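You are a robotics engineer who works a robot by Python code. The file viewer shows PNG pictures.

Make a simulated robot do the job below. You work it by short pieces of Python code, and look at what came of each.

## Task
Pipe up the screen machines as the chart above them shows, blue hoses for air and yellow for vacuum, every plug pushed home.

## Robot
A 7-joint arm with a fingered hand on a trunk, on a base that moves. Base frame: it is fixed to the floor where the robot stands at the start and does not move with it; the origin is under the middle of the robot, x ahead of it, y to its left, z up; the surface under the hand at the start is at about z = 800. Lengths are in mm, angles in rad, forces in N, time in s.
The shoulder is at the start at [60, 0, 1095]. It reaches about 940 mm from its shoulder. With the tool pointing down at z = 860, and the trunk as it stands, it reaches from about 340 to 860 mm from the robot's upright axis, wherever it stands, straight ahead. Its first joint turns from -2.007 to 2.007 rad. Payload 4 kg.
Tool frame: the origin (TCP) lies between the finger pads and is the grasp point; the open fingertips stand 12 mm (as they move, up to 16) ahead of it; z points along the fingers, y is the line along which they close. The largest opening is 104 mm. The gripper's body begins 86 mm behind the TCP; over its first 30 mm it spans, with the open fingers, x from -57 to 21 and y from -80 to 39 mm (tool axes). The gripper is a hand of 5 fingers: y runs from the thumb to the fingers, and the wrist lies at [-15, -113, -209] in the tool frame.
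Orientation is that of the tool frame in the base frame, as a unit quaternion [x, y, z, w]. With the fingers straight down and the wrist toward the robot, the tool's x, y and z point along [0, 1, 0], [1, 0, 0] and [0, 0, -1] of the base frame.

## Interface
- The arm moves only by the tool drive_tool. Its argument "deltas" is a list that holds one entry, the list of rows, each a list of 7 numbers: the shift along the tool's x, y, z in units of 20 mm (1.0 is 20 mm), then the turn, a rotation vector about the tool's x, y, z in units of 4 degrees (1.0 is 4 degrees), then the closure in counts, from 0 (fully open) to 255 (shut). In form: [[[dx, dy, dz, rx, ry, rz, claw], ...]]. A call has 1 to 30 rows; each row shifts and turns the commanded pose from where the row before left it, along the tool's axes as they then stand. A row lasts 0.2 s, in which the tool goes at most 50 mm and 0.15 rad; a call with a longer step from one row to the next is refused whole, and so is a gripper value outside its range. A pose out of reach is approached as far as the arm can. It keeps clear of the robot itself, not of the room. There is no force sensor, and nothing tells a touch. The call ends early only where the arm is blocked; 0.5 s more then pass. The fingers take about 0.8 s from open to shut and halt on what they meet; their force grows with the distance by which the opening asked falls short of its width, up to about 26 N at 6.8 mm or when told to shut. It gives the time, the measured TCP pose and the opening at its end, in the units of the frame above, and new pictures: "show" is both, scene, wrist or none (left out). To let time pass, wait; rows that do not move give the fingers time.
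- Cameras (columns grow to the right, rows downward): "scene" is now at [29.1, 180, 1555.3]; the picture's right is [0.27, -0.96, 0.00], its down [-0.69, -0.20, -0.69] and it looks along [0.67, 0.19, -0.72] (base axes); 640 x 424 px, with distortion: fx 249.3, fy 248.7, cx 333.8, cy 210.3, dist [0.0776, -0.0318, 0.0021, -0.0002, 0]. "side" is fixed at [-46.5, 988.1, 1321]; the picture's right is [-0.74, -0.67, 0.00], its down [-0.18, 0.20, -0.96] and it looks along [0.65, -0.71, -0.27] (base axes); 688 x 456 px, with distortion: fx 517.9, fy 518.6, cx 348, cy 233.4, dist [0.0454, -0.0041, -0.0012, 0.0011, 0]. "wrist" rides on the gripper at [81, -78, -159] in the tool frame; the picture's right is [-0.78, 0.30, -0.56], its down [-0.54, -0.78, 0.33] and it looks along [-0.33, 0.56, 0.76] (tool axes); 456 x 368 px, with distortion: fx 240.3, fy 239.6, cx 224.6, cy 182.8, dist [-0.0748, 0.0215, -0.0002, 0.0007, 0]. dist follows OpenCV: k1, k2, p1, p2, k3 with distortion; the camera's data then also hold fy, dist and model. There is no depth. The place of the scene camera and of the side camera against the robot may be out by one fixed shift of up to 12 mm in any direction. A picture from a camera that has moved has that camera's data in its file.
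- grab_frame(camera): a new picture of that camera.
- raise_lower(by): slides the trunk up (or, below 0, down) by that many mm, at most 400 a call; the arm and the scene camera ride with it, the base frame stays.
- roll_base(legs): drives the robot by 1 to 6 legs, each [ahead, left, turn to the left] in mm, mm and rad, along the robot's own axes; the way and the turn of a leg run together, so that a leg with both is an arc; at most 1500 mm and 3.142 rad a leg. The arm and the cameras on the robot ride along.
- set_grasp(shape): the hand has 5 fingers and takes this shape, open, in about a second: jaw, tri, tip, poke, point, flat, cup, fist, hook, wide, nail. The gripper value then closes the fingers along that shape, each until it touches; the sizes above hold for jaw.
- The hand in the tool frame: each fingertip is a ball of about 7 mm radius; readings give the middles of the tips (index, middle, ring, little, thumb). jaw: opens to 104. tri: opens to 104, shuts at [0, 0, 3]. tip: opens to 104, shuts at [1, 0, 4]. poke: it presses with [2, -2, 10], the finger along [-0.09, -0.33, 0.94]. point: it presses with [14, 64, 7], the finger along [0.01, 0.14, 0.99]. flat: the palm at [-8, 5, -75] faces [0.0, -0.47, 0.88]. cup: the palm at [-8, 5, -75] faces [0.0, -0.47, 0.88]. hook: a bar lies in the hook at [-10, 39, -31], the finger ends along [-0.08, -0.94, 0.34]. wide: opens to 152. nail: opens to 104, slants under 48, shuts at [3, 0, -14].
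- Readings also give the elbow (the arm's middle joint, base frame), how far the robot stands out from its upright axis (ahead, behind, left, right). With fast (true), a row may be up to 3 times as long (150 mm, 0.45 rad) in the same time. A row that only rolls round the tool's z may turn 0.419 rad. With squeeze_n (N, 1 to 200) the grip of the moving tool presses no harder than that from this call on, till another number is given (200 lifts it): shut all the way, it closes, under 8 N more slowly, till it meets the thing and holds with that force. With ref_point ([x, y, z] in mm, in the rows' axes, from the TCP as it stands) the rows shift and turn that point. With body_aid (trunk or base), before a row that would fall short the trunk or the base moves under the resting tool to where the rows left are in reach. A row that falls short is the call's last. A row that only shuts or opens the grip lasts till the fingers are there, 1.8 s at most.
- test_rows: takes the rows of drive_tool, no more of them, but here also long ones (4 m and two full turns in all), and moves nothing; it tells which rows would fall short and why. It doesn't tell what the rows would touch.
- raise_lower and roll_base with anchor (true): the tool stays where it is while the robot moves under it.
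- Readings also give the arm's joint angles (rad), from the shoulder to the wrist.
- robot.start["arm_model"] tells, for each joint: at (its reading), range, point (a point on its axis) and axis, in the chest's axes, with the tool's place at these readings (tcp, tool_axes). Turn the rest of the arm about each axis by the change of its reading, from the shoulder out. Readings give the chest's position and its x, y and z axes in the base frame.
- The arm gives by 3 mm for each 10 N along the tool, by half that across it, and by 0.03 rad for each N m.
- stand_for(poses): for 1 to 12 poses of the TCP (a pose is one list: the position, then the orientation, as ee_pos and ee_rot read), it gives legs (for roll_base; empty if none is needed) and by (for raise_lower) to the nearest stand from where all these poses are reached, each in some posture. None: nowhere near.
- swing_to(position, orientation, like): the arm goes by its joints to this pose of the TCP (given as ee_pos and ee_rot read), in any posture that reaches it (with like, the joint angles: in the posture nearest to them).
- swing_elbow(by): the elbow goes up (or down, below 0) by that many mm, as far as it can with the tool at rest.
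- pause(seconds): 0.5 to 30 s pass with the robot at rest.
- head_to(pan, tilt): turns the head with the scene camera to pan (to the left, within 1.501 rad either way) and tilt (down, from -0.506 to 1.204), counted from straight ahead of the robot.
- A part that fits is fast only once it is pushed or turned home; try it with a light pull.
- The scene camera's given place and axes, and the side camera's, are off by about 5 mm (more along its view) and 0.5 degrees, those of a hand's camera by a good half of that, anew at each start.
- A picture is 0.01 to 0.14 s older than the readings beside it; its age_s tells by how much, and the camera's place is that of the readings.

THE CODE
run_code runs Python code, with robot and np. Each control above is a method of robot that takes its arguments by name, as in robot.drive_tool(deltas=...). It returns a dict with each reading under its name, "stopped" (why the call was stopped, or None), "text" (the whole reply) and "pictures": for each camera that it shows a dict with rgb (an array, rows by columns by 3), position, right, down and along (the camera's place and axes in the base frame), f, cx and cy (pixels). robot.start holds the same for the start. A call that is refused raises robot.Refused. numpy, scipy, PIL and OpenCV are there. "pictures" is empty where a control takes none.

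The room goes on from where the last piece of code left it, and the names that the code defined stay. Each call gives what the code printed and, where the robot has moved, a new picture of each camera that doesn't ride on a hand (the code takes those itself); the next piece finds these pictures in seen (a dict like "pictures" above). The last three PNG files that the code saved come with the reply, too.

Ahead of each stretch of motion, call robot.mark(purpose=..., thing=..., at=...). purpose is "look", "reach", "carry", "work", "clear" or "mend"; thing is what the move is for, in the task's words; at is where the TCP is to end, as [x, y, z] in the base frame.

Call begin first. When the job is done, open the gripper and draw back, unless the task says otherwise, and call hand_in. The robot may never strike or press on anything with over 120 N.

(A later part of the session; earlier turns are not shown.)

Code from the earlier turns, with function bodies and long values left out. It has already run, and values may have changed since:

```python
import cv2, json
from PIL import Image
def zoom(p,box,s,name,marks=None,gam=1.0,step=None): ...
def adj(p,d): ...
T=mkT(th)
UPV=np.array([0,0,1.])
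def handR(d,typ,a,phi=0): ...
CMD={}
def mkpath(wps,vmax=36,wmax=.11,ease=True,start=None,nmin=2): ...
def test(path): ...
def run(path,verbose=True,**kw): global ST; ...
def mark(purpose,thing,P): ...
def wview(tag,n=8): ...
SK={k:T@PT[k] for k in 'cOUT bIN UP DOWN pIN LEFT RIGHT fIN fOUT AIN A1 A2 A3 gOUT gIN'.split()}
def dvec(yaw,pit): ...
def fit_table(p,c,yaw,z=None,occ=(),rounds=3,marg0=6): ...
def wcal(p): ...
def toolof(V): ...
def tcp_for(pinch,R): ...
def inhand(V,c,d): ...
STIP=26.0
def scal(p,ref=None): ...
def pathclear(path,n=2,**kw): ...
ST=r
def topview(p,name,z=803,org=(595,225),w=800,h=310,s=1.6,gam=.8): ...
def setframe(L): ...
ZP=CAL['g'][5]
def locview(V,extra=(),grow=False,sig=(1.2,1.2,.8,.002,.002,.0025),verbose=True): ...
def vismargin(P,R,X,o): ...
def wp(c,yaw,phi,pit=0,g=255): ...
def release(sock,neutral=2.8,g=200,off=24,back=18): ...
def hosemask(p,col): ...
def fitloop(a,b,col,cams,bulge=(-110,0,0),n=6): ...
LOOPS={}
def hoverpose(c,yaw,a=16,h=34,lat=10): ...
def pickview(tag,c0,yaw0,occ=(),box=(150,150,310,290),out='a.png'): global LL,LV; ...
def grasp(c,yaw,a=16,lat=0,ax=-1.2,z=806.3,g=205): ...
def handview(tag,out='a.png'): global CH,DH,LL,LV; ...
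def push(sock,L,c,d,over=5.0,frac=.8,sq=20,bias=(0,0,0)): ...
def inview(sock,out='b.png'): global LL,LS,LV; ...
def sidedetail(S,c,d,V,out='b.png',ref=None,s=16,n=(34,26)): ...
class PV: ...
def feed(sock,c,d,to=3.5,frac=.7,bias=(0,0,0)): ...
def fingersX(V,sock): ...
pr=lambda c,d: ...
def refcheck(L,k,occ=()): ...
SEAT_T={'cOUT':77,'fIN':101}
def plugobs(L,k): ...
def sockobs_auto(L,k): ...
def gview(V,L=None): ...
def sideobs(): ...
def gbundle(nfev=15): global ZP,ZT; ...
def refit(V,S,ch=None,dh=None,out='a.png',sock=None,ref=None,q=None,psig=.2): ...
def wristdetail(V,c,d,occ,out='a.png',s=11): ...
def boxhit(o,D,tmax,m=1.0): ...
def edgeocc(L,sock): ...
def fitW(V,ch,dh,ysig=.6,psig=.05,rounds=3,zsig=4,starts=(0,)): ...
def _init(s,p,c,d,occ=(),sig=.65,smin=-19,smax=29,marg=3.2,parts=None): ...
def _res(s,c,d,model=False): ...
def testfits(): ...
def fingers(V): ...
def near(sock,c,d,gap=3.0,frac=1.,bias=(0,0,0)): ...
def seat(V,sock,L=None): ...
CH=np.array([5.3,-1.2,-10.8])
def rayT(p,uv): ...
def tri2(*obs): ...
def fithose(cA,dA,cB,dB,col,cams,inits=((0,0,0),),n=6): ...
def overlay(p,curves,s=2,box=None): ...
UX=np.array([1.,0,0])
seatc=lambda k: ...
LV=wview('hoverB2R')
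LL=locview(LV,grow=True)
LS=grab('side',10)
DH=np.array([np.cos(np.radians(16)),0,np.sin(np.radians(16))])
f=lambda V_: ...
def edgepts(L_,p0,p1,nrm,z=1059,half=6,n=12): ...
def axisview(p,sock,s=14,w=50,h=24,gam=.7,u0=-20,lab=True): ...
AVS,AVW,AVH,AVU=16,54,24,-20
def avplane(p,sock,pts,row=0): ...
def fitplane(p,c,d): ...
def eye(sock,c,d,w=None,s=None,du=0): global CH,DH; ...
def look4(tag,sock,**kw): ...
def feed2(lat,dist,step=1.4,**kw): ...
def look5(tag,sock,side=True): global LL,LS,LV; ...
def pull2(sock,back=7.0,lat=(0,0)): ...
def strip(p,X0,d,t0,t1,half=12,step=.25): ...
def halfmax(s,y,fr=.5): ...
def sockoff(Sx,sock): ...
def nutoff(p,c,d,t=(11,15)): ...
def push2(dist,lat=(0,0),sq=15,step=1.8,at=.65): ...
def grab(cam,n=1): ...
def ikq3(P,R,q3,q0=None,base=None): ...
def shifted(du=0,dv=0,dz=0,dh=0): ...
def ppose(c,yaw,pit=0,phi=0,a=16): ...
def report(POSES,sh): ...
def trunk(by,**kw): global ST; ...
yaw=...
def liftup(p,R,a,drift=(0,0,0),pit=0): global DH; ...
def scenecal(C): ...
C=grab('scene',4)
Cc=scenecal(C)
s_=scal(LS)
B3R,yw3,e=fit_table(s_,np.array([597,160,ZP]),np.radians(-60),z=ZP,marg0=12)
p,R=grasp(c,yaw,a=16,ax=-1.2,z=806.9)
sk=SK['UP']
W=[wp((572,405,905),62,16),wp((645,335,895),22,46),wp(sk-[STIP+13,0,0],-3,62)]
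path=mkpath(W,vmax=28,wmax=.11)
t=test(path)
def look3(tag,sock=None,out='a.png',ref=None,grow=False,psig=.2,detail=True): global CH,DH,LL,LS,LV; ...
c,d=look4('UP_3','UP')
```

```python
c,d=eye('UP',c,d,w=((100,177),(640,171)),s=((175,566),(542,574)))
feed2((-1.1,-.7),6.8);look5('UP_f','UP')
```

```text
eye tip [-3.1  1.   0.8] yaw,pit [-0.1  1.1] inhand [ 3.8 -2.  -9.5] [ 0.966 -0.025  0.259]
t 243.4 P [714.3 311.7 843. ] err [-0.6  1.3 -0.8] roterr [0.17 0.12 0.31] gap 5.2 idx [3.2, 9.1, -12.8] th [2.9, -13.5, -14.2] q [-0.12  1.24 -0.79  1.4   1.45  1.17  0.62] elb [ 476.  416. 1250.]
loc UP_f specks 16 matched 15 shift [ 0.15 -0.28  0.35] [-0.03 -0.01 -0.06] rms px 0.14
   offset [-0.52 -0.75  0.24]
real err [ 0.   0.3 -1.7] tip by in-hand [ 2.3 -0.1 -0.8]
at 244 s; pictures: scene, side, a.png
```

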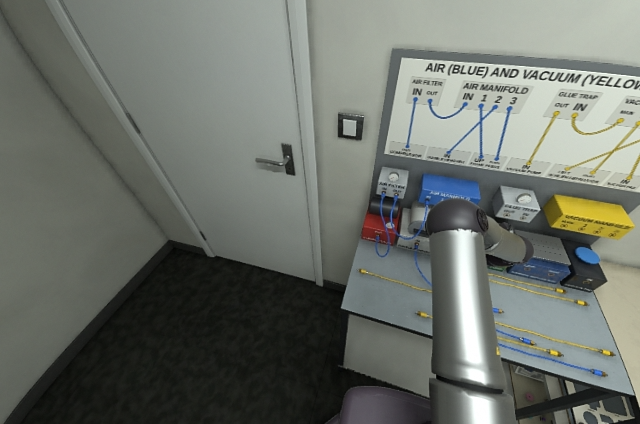

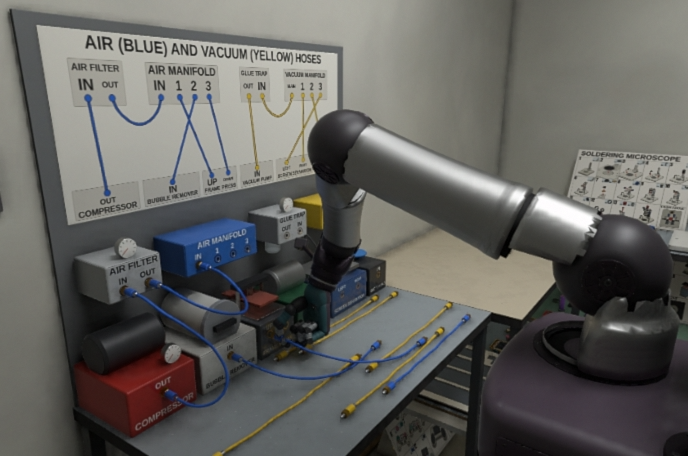

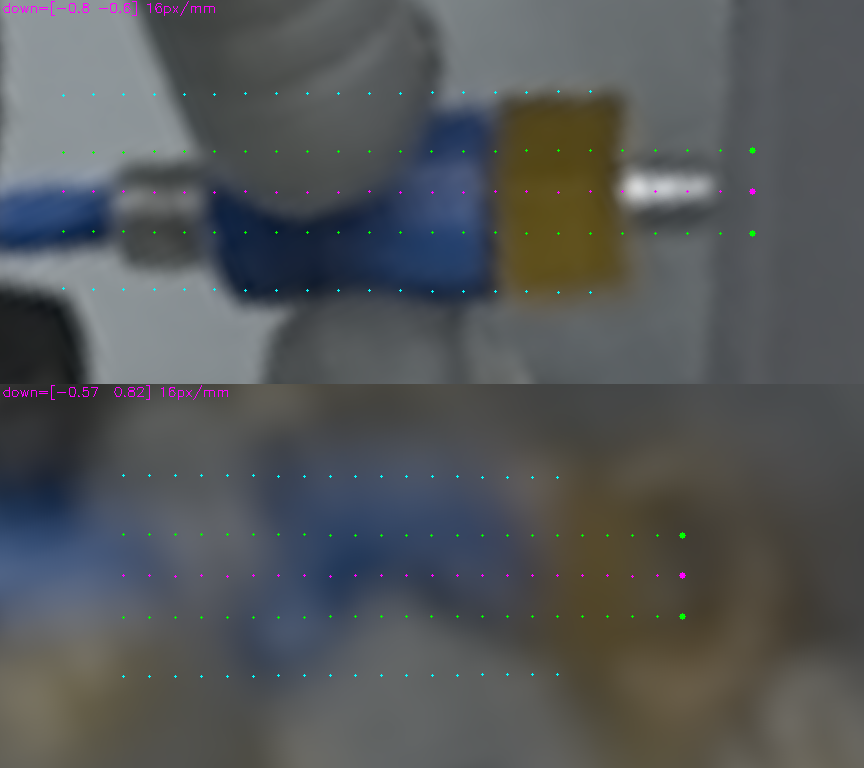

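```python
def look5(tag,sock,side=True):
    global LV,LS,LL
    LV=wview(tag,3);LS=grab('side',3);LV['S']=LS;LL=locview(LV,verbose=True)
    Image.fromarray(np.vstack([axisview(p,sock,s=AVS,w=AVW,h=AVH,gam=gm,u0=AVU) for p,gm in((wcal(LL),.7),(scal(LS),.55))])).save('a.png')
    P,R=toolof(LL);print('real err',np.round(P-CMD['P'],1),'tip by in-hand',np.round(P+R@(CH+DH*STIP)-SK[sock],1))
    a,_,c,d=seat(LV,sock,LL);print('seat',a,'inhand',np.round(inhand(LL,c,d)[0],1))
push2(11.5,(1.4,2.1),sq=13);look5('UP_p','UP')
```

```text
t 245.7 P [723.3 310.9 843.7] err [-3.1 -0.9 -2.2] roterr [0.2  0.23 0.11] gap 4.4 idx [3.2, 9.1, -12.8] th [1.7, -11.7, -14.3] q [-0.12  1.25 -0.79  1.36  1.44  1.17  0.66] elb [ 479.  416. 1245.]
loc UP_p specks 15 matched 13 shift [-0.51  0.53 -0.52] [ 0.   -0.08 -0.  ] rms px 0.16
   offset [ 0.35 -0.51 -0.44]
real err [-1.4 -0.1 -2.3] tip by in-hand [12.4  0.7  0.5]
seat -1.34 inhand [ -0.4  -2.  -10.9]
at 246 s; pictures: scene, side, a.png
```

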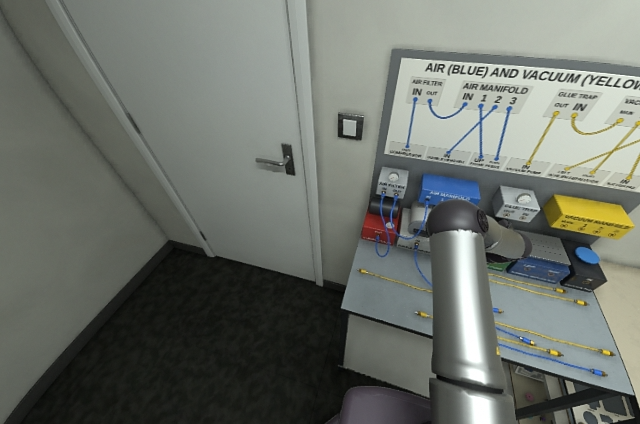

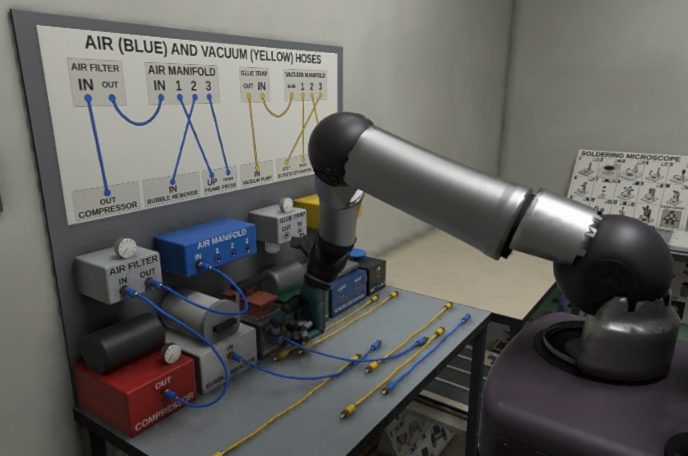

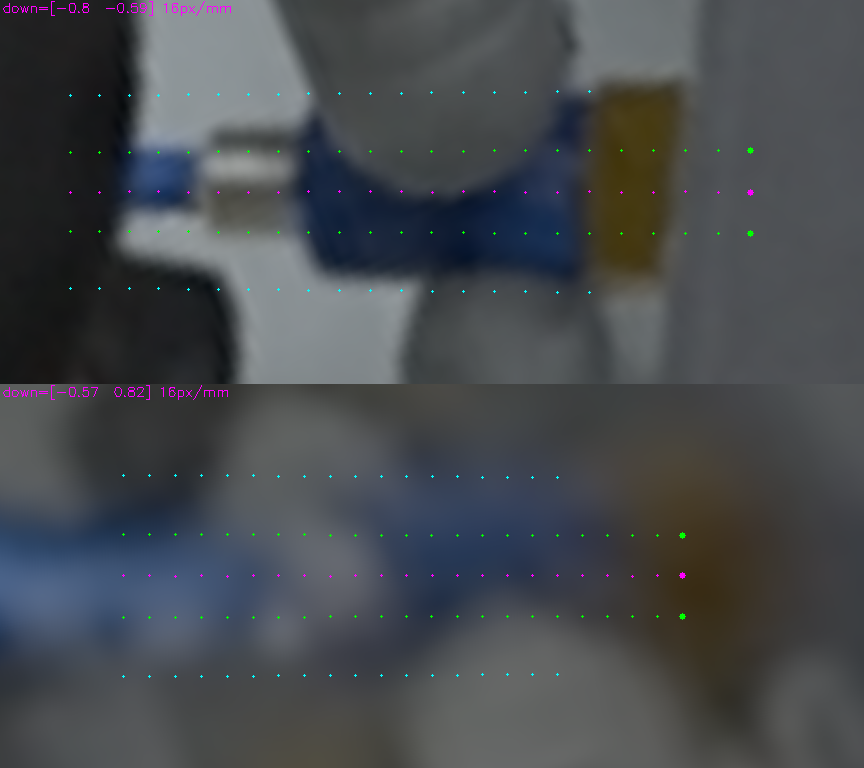

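```python
push2(3.2,(-.3,0),sq=15,step=1.2);look5('UP_p2','UP')
```

```text
t 246.5 P [722.  312.4 840.9] err [-7.7  0.8 -5. ] roterr [0.17 0.92 0.1 ] gap 4.9 idx [9.9, 8.1, -12.6] th [3.6, -13.3, -14.5] q [-0.11  1.26 -0.78  1.35  1.43  1.18  0.67] elb [ 481.  415. 1244.]
loc UP_p2 specks 11 matched 10 shift [-0.46  0.25 -0.86] [0.04 0.03 0.03] rms px 0.23
   offset [ 0.81 -0.61 -1.  ]
real err [-7.   0.8 -4.9] tip by in-hand [10.1  1.3 -2.4]
seat 0.24 inhand [  3.9  -3.2 -12.2]
at 246 s; pictures: scene, side, a.png
```

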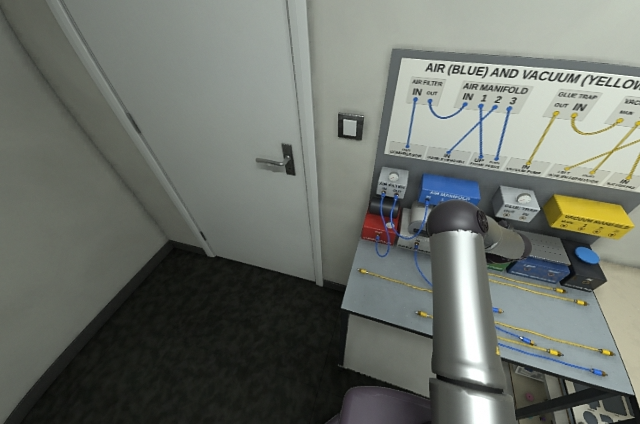

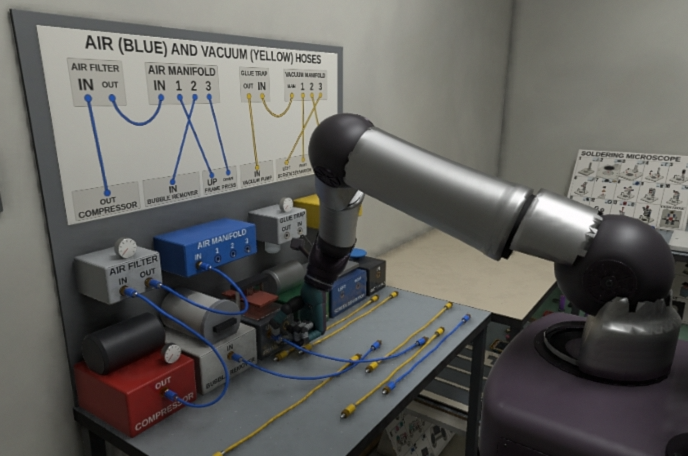

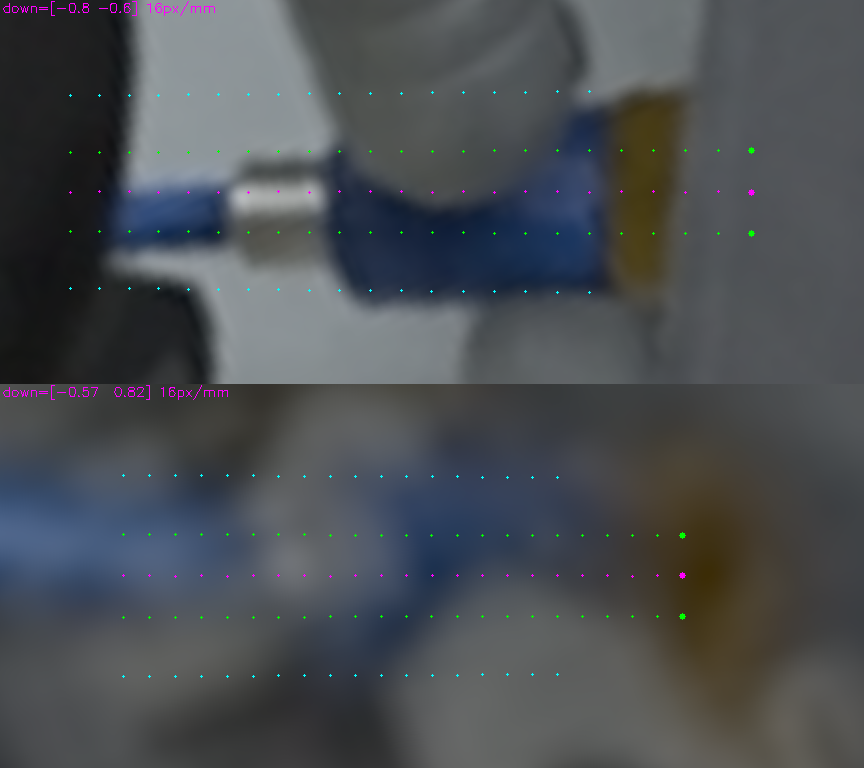

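```python
def pull2(sock,back=7.0,lat=(0,0)):
    La=LL;P1=CMD['P'].copy();R1=CMD['R'];l=np.array([0,lat[0],lat[1]])
    a0=axisview(wcal(LL),sock,s=AVS,w=AVW,h=18,gam=.7,u0=AVU)
    run([(P1-[t,0,0]+l*min(1,t/(back*.6)),R1,255) for t in(back*.35,back*.7,back)])
    V=wview('pull',2);b,Lb,cb,db=seat(V,sock)
    print('seat pulled',b,'tool moved',np.round(toolof(Lb)[0]-toolof(La)[0],2),'real err',np.round(toolof(Lb)[0]-CMD['P'],1))
    Image.fromarray(np.vstack([a0,axisview(wcal(Lb),sock,s=AVS,w=AVW,h=18,gam=.7,u0=AVU)])).save('a.png')
pull2('UP',11.5,(-.3,-1.0))
```

```text
t 247.5 P [721.3 311.6 843.4] err [ 3.1  0.3 -1.5] roterr [0.08 0.46 0.22] gap 4.1 idx [9.9, 9.6, -11.5] th [4.2, -12.0, -14.5] q [-0.13  1.25 -0.8   1.38  1.45  1.18  0.64] elb [ 480.  417. 1246.]
seat pulled 0.07 tool moved [-1.78 -0.45  1.4 ] real err [ 2.7  0.6 -2.5]
at 248 s; pictures: scene, side, a.png
```

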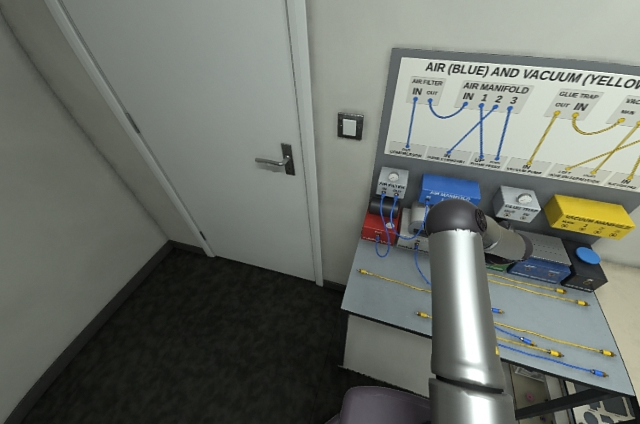

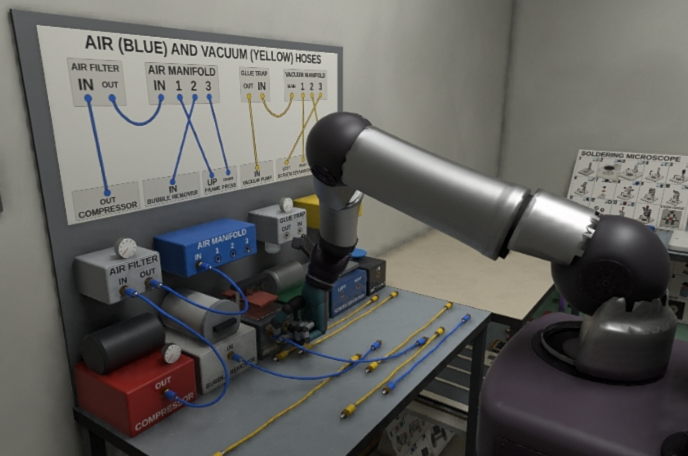

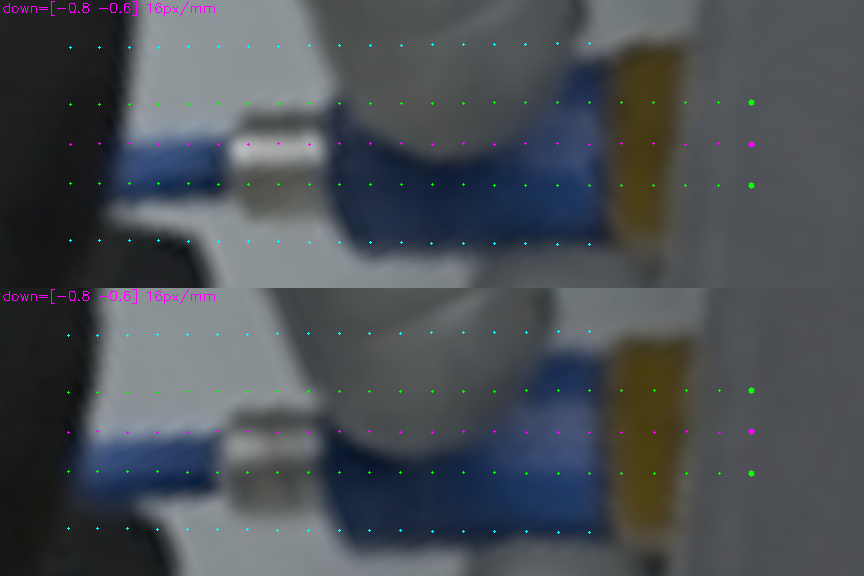

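```python
SEAT_T['UP']=ST['time']
S=grab('side',6);s_=scal(S);C=grab('scene',4);Cc=scenecal(C)
zoom(S,(330,315,470,400),7,'a.png',gam=.8)
Image.fromarray(np.vstack([topview(s_,None,z=805,org=(560,120),w=320,h=170,s=3),topview(Cc,None,z=805,org=(560,120),w=320,h=170,s=3)])).save('b.png')
for y0 in (-100,-120):
    print(fit_table(s_,np.array([528,100,ZP]),np.radians(y0),z=ZP,marg0=10))
```

```text
(array([522.93138914,  88.27541116, 806.43634371]), np.float64(-2.0031558181387057), np.float64(7.756895848846579))
(array([521.4521439 ,  93.18639965, 806.43634371]), np.float64(-2.2449871158833523), np.float64(7.726939172679397))
at 248 s; pictures: a.png, b.png
```

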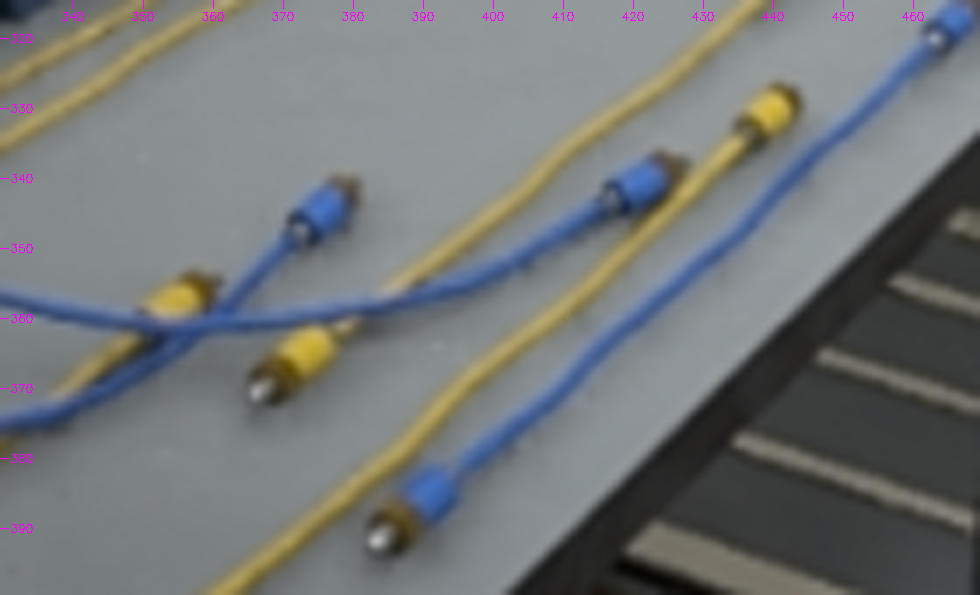

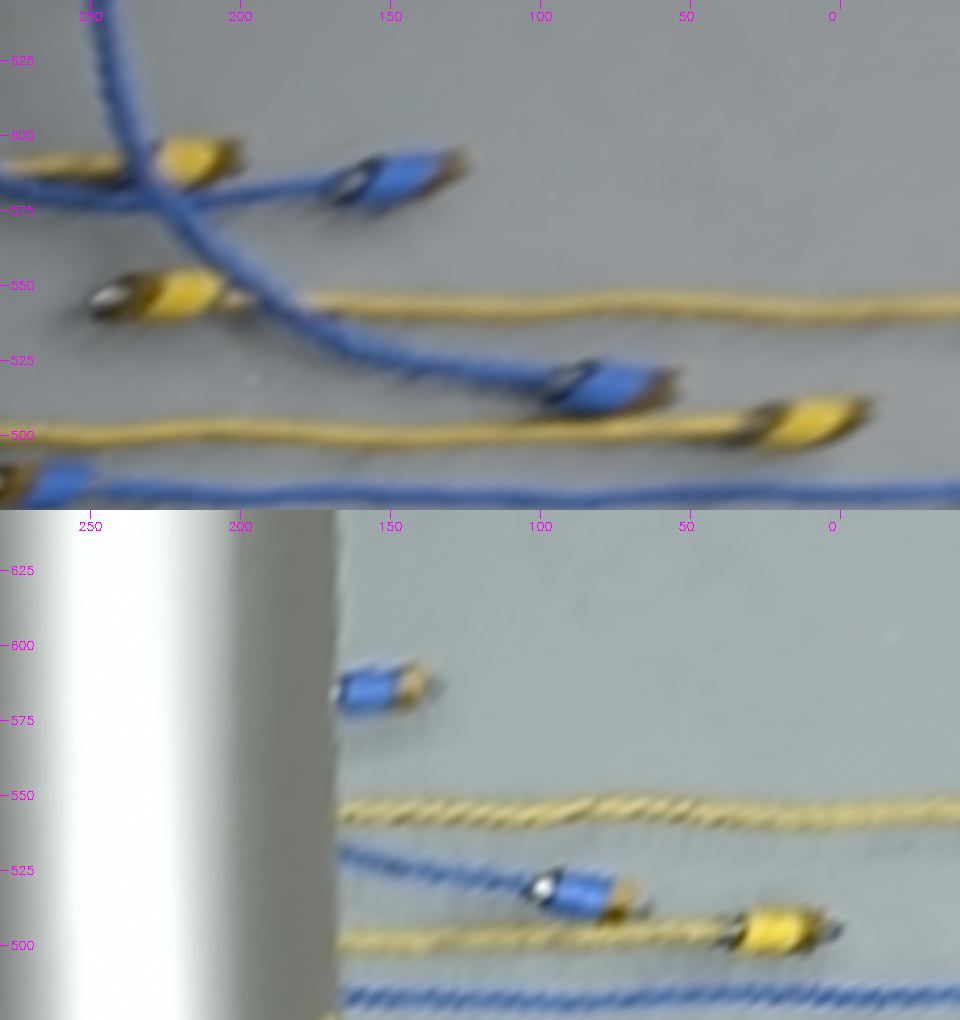

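```python
B4R=np.array([516,85,ZP]);yB=-101
LOOPS['B4']=(fithose(seatc('UP'),UX,B4R,dvec(np.radians(yB),0),'B',[s_,Cc])[:48],2.5);print(np.round(LOOPS['B4'][0][::6]))
mark('clear','let go of the plug in frame press UP',CMD['P']+[-20,-25,15])
W=release('UP',neutral=2.4)
H=hoverpose(B4R,yB,h=28,lat=6);H=(H[0],H[1],220)
Rm=handR(dvec(np.radians(-50),0),'A',16,30)
W[1]=(W[1][0]+[0,0,10],W[1][1],200)
path=mkpath(W+[((620,195,890),Rm,200),(H[0]+[8,14,22],H[1],220),H],vmax=36,wmax=.12)
path=[(p,r,200 if i<len(path)-8 else 220) for i,(p,r,g) in enumerate(path)]
print(len(path),pathclear(path,4,extra=LOOPS));t=test(path);print(t)
if t.startswith('every') and pathclear(path,1,extra=LOOPS)[0][0]>2:
    mark('reach','free plug of the blue hose from frame press UP',H[0]-[0,0,30])
    run(path);c,yaw=pickview('hoverB4R',B4R,yB)
```

```text
[[708. 303. 850.]
 [658. 286. 834.]
 [598. 243. 812.]
 [551. 192. 803.]
 [525. 151. 805.]
 [517. 130. 810.]
 [517. 124. 812.]
 [518. 125. 811.]]
21 [(9.9, 'iTip', 'B4', 0), (21.6, 'iTip', 'B4', 1), (25.1, 'rDIP', 'B4', 20), (34.9, 'rDIP', 'B4', 19)]
every row is in reach
fingertips at the last pose, as now bent (base frame): [[490.0, 150.0, 833.0], [514.0, 169.0, 862.0], [517.0, 188.0, 868.0], [520.0, 200.0, 870.0], [527.0, 148.0, 834.0]]
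t 254.3 P [523.5  82.7 820.4] err [ 2.7  0.4 -0.4] roterr [0.11 0.29 0.08] gap 14.5 idx [3.0, 13.5, -14.2] th [3.2, -15.0, -15.4] q [-0.16  1.63 -1.3   1.26  0.88  1.55  2.43] elb [ 496.  431. 1114.]
loc hoverB4R specks 11 matched 2 shift [-0.01 -0.02  0.04] [ 0.   -0.   -0.01] rms px 0.12
   offset [-0.25 -0.93  0.08]
plug [515.2  83.5 806.4] yaw -104.5 rms 13.1
at 254 s; pictures: scene, side, a.png
```

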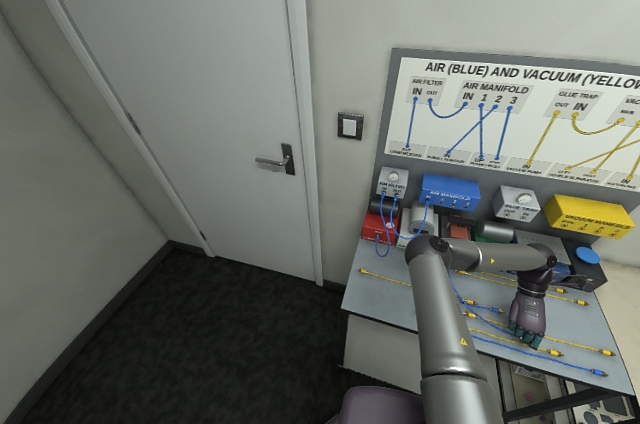

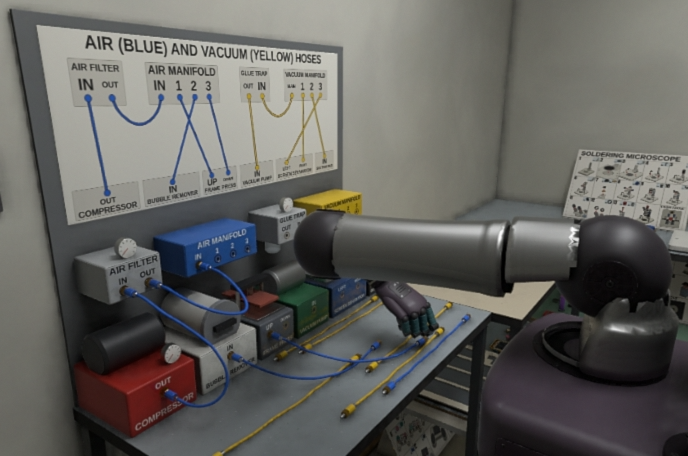

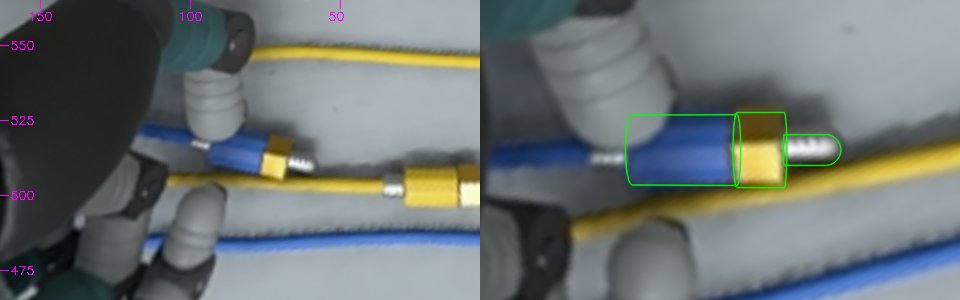

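```python
def grasp2(c,yaw,a=16,nudge=0,ax=-1.2,z=806.9,g=205,zn=813.5,phi=0):
    """nudge>0: the index eases the plug toward the thumb by moving the pinch that far"""
    setframe(LL);d0=dvec(np.radians(yaw),0);R=handR(d0,'A',a,phi);left=np.cross(UPV,d0)
    pt=lambda n,zz:tcp_for(np.r_[c[:2],zz]+d0*ax+left*n,R)
    p=pt(nudge,z)
    path=mkpath([(pt(0,zn+9),R,g),(pt(0,zn),R,g)],vmax=10)
    path+=[(pt(nudge*.5,zn-.3),R,g),(pt(nudge*.9,zn-1.8),R,g),(pt(nudge,(zn+z)/2-1),R,g),(p,R,g)]
    print(pathclear(path,2,skip=('table',),extra=LOOPS))
    run(path+[(p,R,255)],squeeze_n=5);return p,R
p,R=grasp2(c,-102,nudge=7,z=808.3,g=220)
LV=wview('shutB4R',3);LL=locview(LV);print(np.round(toolof(LL)[0]-CMD['P'],1))
Image.fromarray(cv2.resize((255*(LV['rgbf'][160:284,150:300]/255)**.75).astype(np.uint8),None,fx=5,fy=5,interpolation=cv2.INTER_CUBIC)).save('a.png')
```

```text
[(-0.0, 'rDIP', 'B4', 8), (1.3, 'rDIP', 'B4', 7)]
t 258.3 P [519.8  81.7 794.9] err [-1.3  0.1  1.3] roterr [0.06 0.04 0.38] gap 11.5 idx [3.7, 12.4, -14.3] th [3.4, -9.7, -16.0] q [-0.14  1.66 -1.26  1.23  0.9   1.53  2.46] elb [ 496.  426. 1104.]
loc shutB4R specks 7 matched 5 shift [-0.06 -0.17 -1.36] [ 0.03 -0.   -0.1 ] rms px 0.16
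   offset [-0.26 -0.03 -1.33]
[-1.1 -0.5  1.3]
at 258 s; pictures: scene, side, a.png
```

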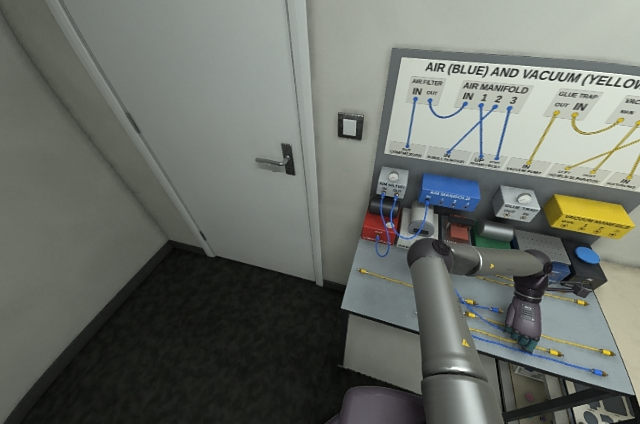

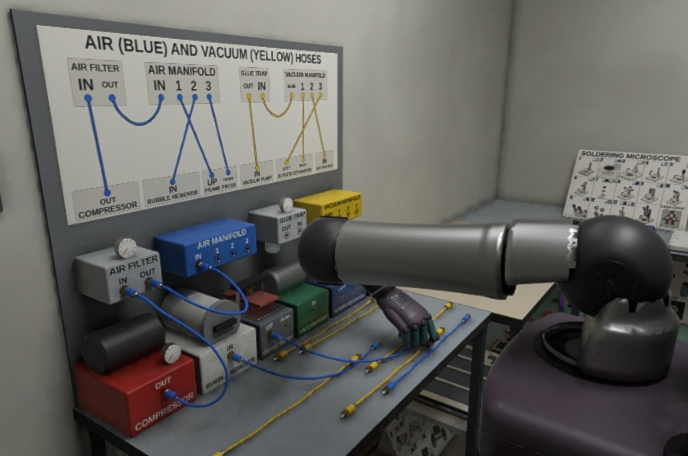

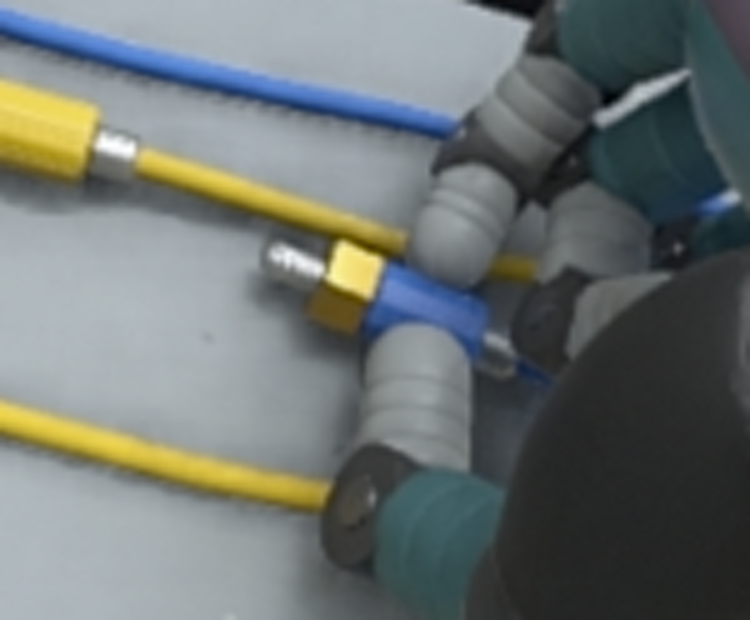

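```python
mark('carry','blue hose plug to air manifold 1',SK['A1']-[30,-12,8])
liftup(p,R,16,drift=(3,2,0));c,d=handview('holdB4R')
S=grab('side',4);zoom(S,(395,305,455,360),12,'b.png',gam=.75)
```

```text
t 260.1 P [524.1  83.6 821.6] err [-0. -0. -1.] roterr [-0.06 -0.19  0.41] gap 10.3 idx [3.3, 12.4, -13.9] th [3.1, -9.2, -16.0] q [-0.16  1.64 -1.31  1.25  0.91  1.56  2.44] elb [ 496.  431. 1116.]
inhand [  1.1   1.6 -10.3] [ 0.961 -0.02   0.274] [13.6] mid [  3.2   1.6 -15. ] apart 21.7
at 260 s; pictures: scene, side, a.png, b.png
```

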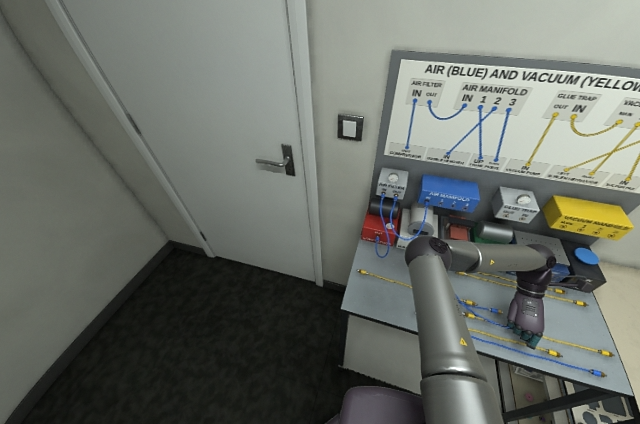

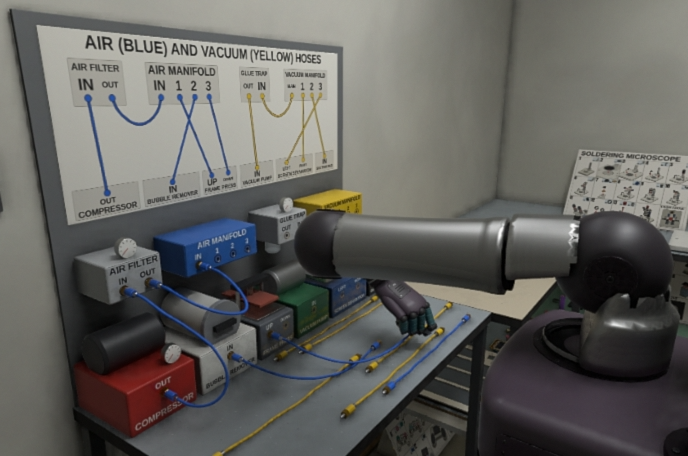

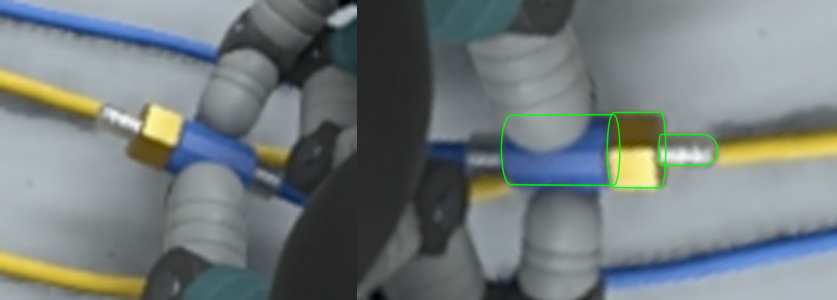

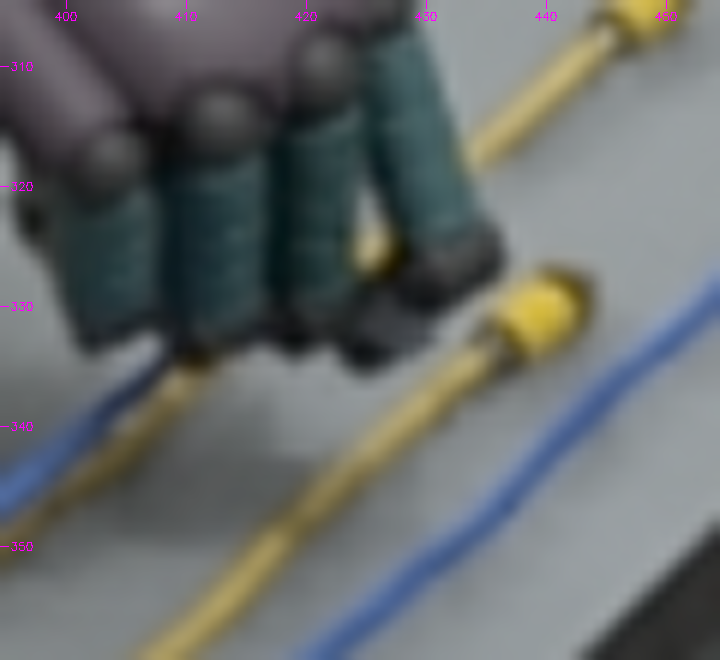

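```python
LOOPS.pop('B4',None)
sk=SK['A1']
W=[wp((555,125,900),-88,6,6),wp((622,225,990),-52,26,8),wp((700,332,1018),-16,52),wp(sk-[STIP+14,0,0],0,62)]
path=mkpath(W,vmax=30,wmax=.11);print(len(path),pathclear(path,4,extra=LOOPS));t=test(path);print(t)
if t.startswith('every') and pathclear(path,1,extra=LOOPS)[0][0]>5:
    run(path,squeeze_n=11);c,d=look4('A1_14','A1')
    print('nut side',nutoff(scal(LS),c,d,(12,18))[:2],'wrist',nutoff(wcal(LL),c,d)[:2])
```

```text
23 [(29.9, 'thIP', 'AM', 22), (36.5, 'iTip', 'table', 0), (36.5, 'thIP', 'AM', 21), (43.9, 'thTip', 'f-A', 20)]
every row is in reach
fingertips at the last pose, as now bent (base frame): [[706.0, 456.0, 1008.0], [687.0, 426.0, 1040.0], [670.0, 423.0, 1043.0], [657.0, 421.0, 1045.0], [705.0, 464.0, 1029.0]]
t 265.1 P [ 760.6  380.7 1011.4] err [-0.3  0.3 -0.4] roterr [-0.01 -0.02  0.43] gap 8.1 idx [3.3, 12.4, -13.9] th [3.1, -9.2, -16.0] q [-0.3   1.   -0.94  1.3   1.28  1.35  1.  ] elb [ 431.  463. 1322.]
loc A1_14 specks 8 matched 6 shift [-0.43  0.08 -0.2 ] [0.03 0.02 0.12] rms px 0.13
   offset [-0.5   0.17 -0.68]
wrist inhand [ 0.9  1.7 -9.1] [0.96  0.014 0.278] tip [-14.8   2.   -2.7] yaw,pit [-0.4 -1.8]
both inhand [  1.5   0.9 -10.6] [0.958 0.019 0.287] tip [-14.5   1.   -1.5] yaw,pit [-0.  -2.2]
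sd [0.07 0.13 0.14 0.01 0.01] [4.4, 3.4] tips apart 21.7 mid [  3.2   1.6 -15. ]
real err [-0.9  1.1 -1.2]
nut side ((np.float64(-5.36), np.float64(5.9), np.float32(8.9)), (np.float64(-1.19), np.float64(14.5), np.float32(9.6))) wrist ((np.float64(0.4), np.float64(10.8), np.float32(44.8)), (np.float64(0.28), np.float64(11.3), np.float32(43.3)))
at 265 s; pictures: scene, side, c.png, a.png
```

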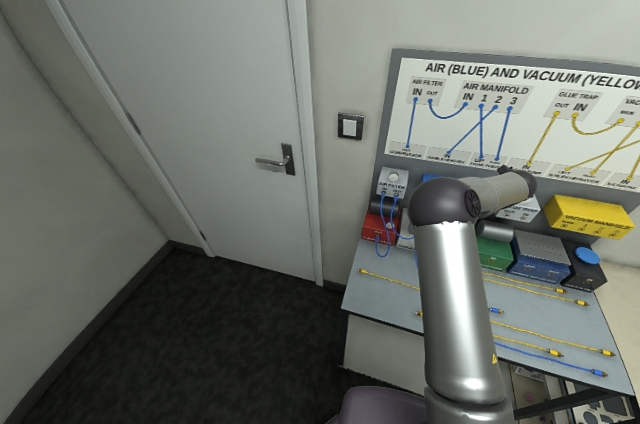

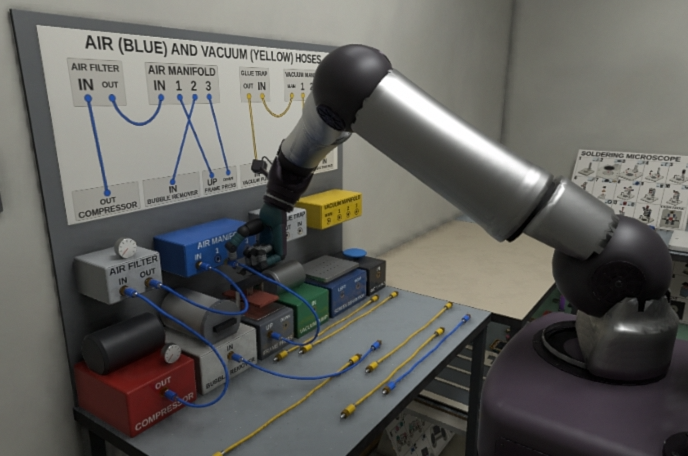

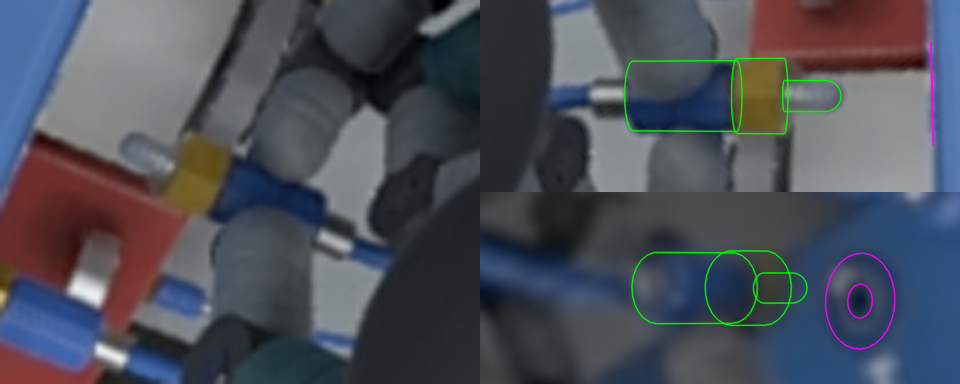

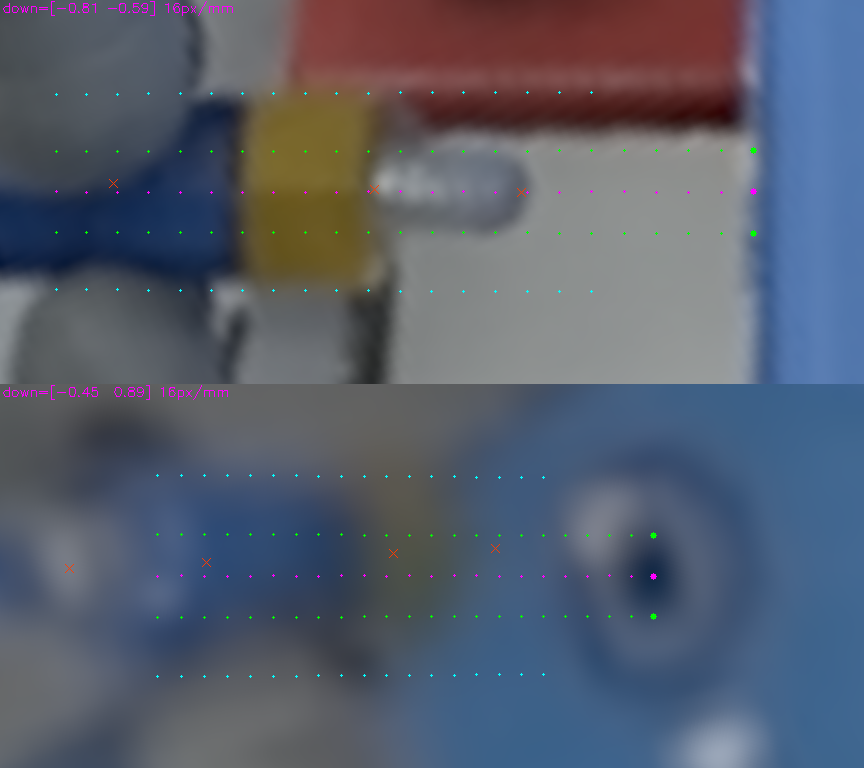

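```python
mark('work','push the blue plug home in air manifold 1',SK['A1']-[16,-10,6])
near('A1',c,d,gap=3.5,frac=.8,bias=(0,0,0));c,d=look4('A1_3','A1')
```

```text
[(19.4, 'iDIP', 'AM', 3), (21.3, 'iDIP', 'AM', 2)]
t 266.2 P [ 770.5  379.9 1011.3] err [-1.6  0.5 -1.2] roterr [-0.07 -0.05  0.25] gap 8.1 idx [3.3, 12.4, -13.9] th [3.1, -9.2, -16.0] q [-0.29  1.02 -0.95  1.28  1.31  1.34  0.99] elb [ 435.  462. 1320.]
loc A1_3 specks 8 matched 7 shift [-0.25 -0.13 -0.29] [ 0.02 -0.01  0.02] rms px 0.11
   offset [-0.64 -1.65 -0.5 ]
wrist inhand [ 0.9  1.5 -9.4] [0.956 0.025 0.294] tip [-4.4  0.8 -1.2] yaw,pit [ 0.3 -1.1]
both inhand [  1.3   0.9 -10.5] [0.947 0.037 0.318] tip [-4.4  0.5 -0.8] yaw,pit [ 1.3 -2.4]
sd [0.06 0.12 0.13 0.01 0.01] [3.6, 2.5] tips apart 21.7 mid [  3.2   1.6 -15. ]
real err [-1.6  0.9 -1.1]
at 266 s; pictures: scene, side, c.png, a.png
```

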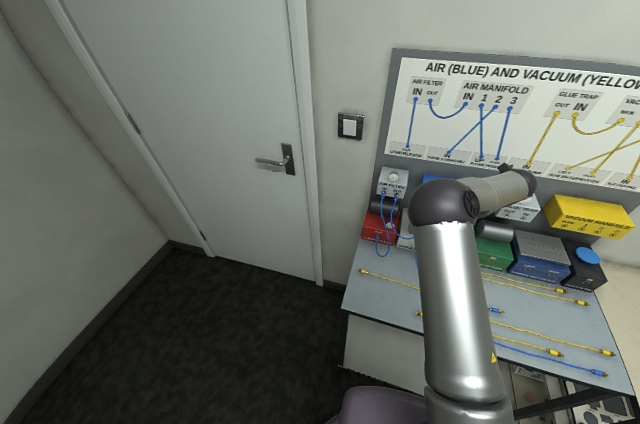

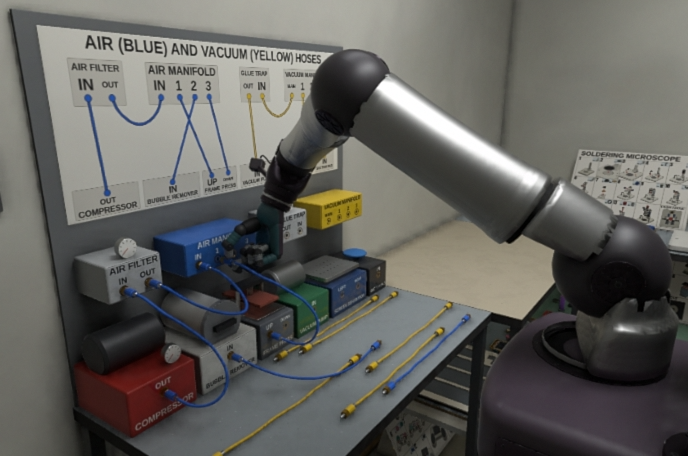

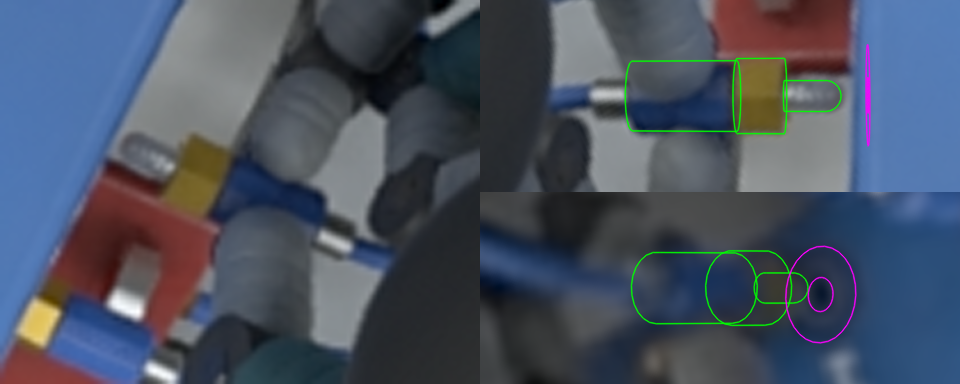

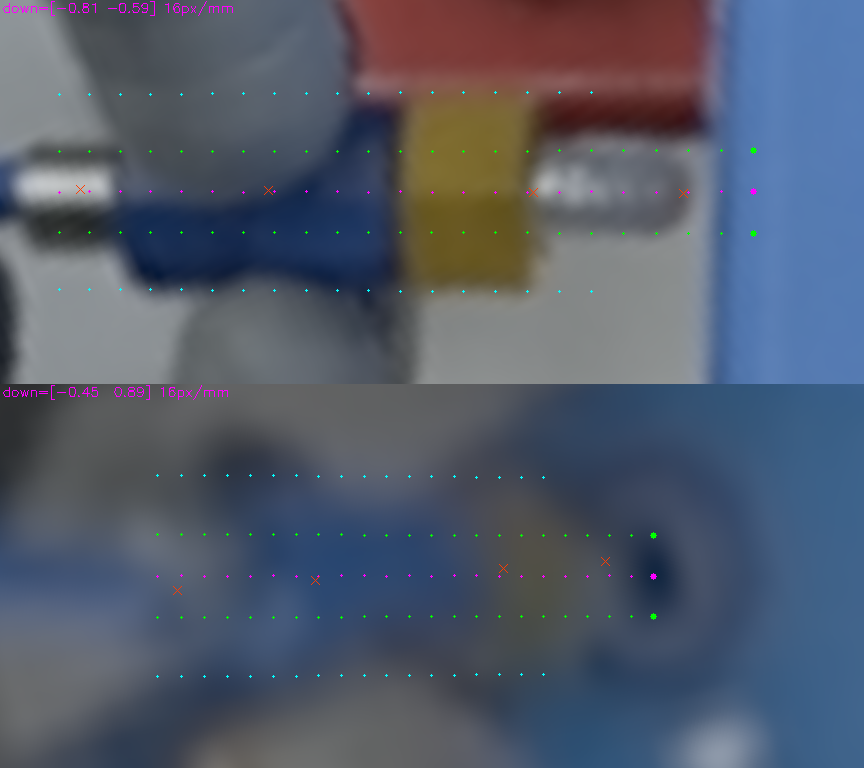

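```python
feed2((-.2,.4),8.0,step=1.6);look5('A1_f','A1')
```

```text
t 267.8 P [ 778.   379.5 1011.8] err [-2.1  0.3 -1.1] roterr [-0.02  0.16  0.12] gap 8.1 idx [3.3, 12.4, -13.9] th [2.7, -10.0, -15.1] q [-0.28  1.03 -0.94  1.24  1.31  1.35  1.01] elb [ 433.  458. 1314.]
loc A1_f specks 9 matched 8 shift [-0.82  0.09 -0.32] [0.04 0.   0.19] rms px 0.22
   offset [-0.19 -1.56 -0.47]
real err [-3.   0.7 -0.5] tip by in-hand [2.2 0.1 0.1]
seat -7.5 inhand [ 0.6  1.7 -9.5]
at 268 s; pictures: scene, side, a.png
```

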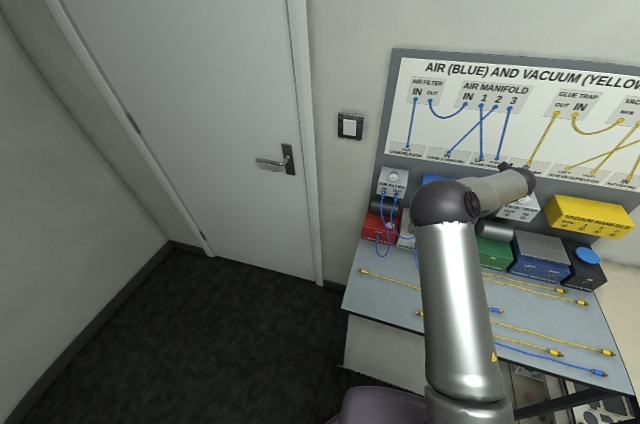

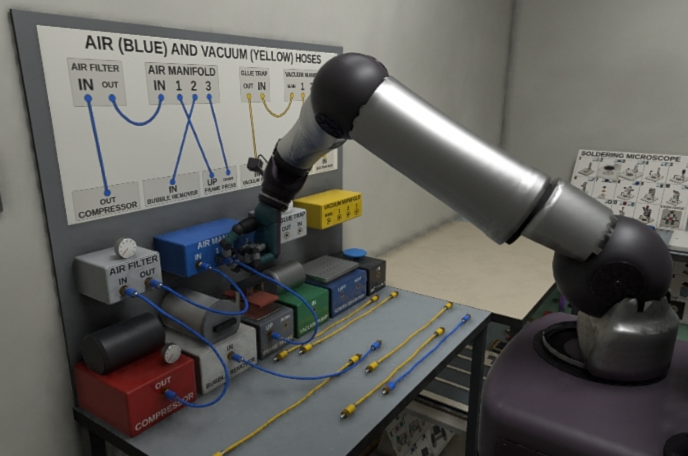

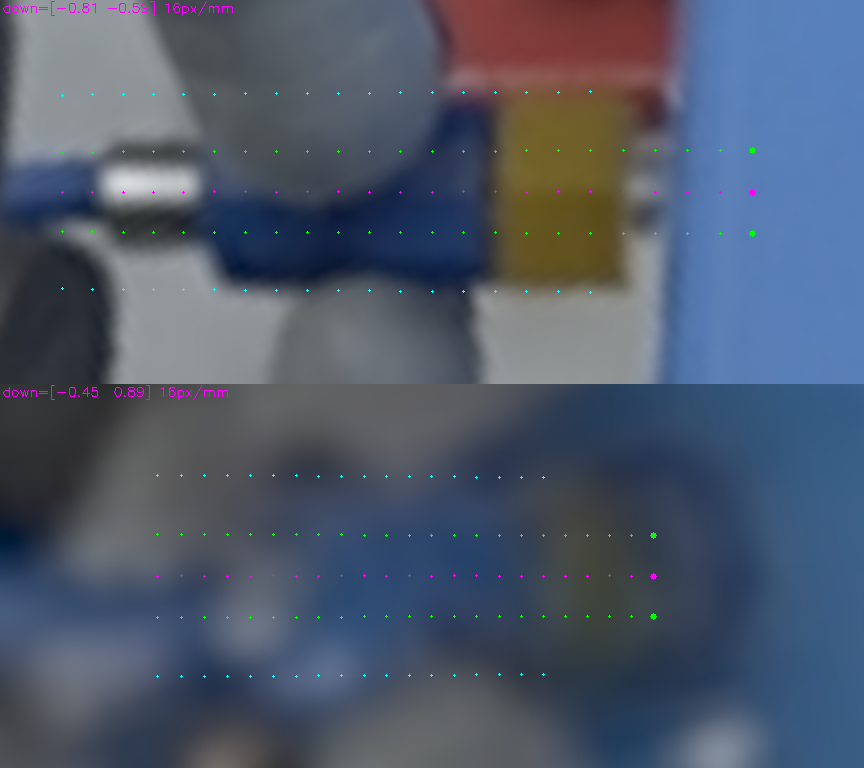

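```python
push2(12.3,(1.2,1.2),sq=14);look5('A1_p','A1')
```

```text
t 269.4 P [ 786.2  380.  1012.9] err [-6.3 -0.4 -1.2] roterr [0.11 0.3  0.09] gap 7.0 idx [3.3, 10.9, -13.9] th [0.9, -8.4, -16.0] q [-0.26  1.05 -0.93  1.2   1.31  1.35  1.04] elb [ 438.  456. 1310.]
loc A1_p specks 8 matched 7 shift [-0.47 -0.09 -0.35] [ 0.02 -0.01  0.08] rms px 0.21
   offset [-0.28 -0.01 -0.49]
real err [-5.7 -0.4 -1.9] tip by in-hand [11.7 -0.  -0.1]
seat -0.42 inhand [ -1.6   2.2 -11. ]
at 269 s; pictures: scene, side, a.png
```

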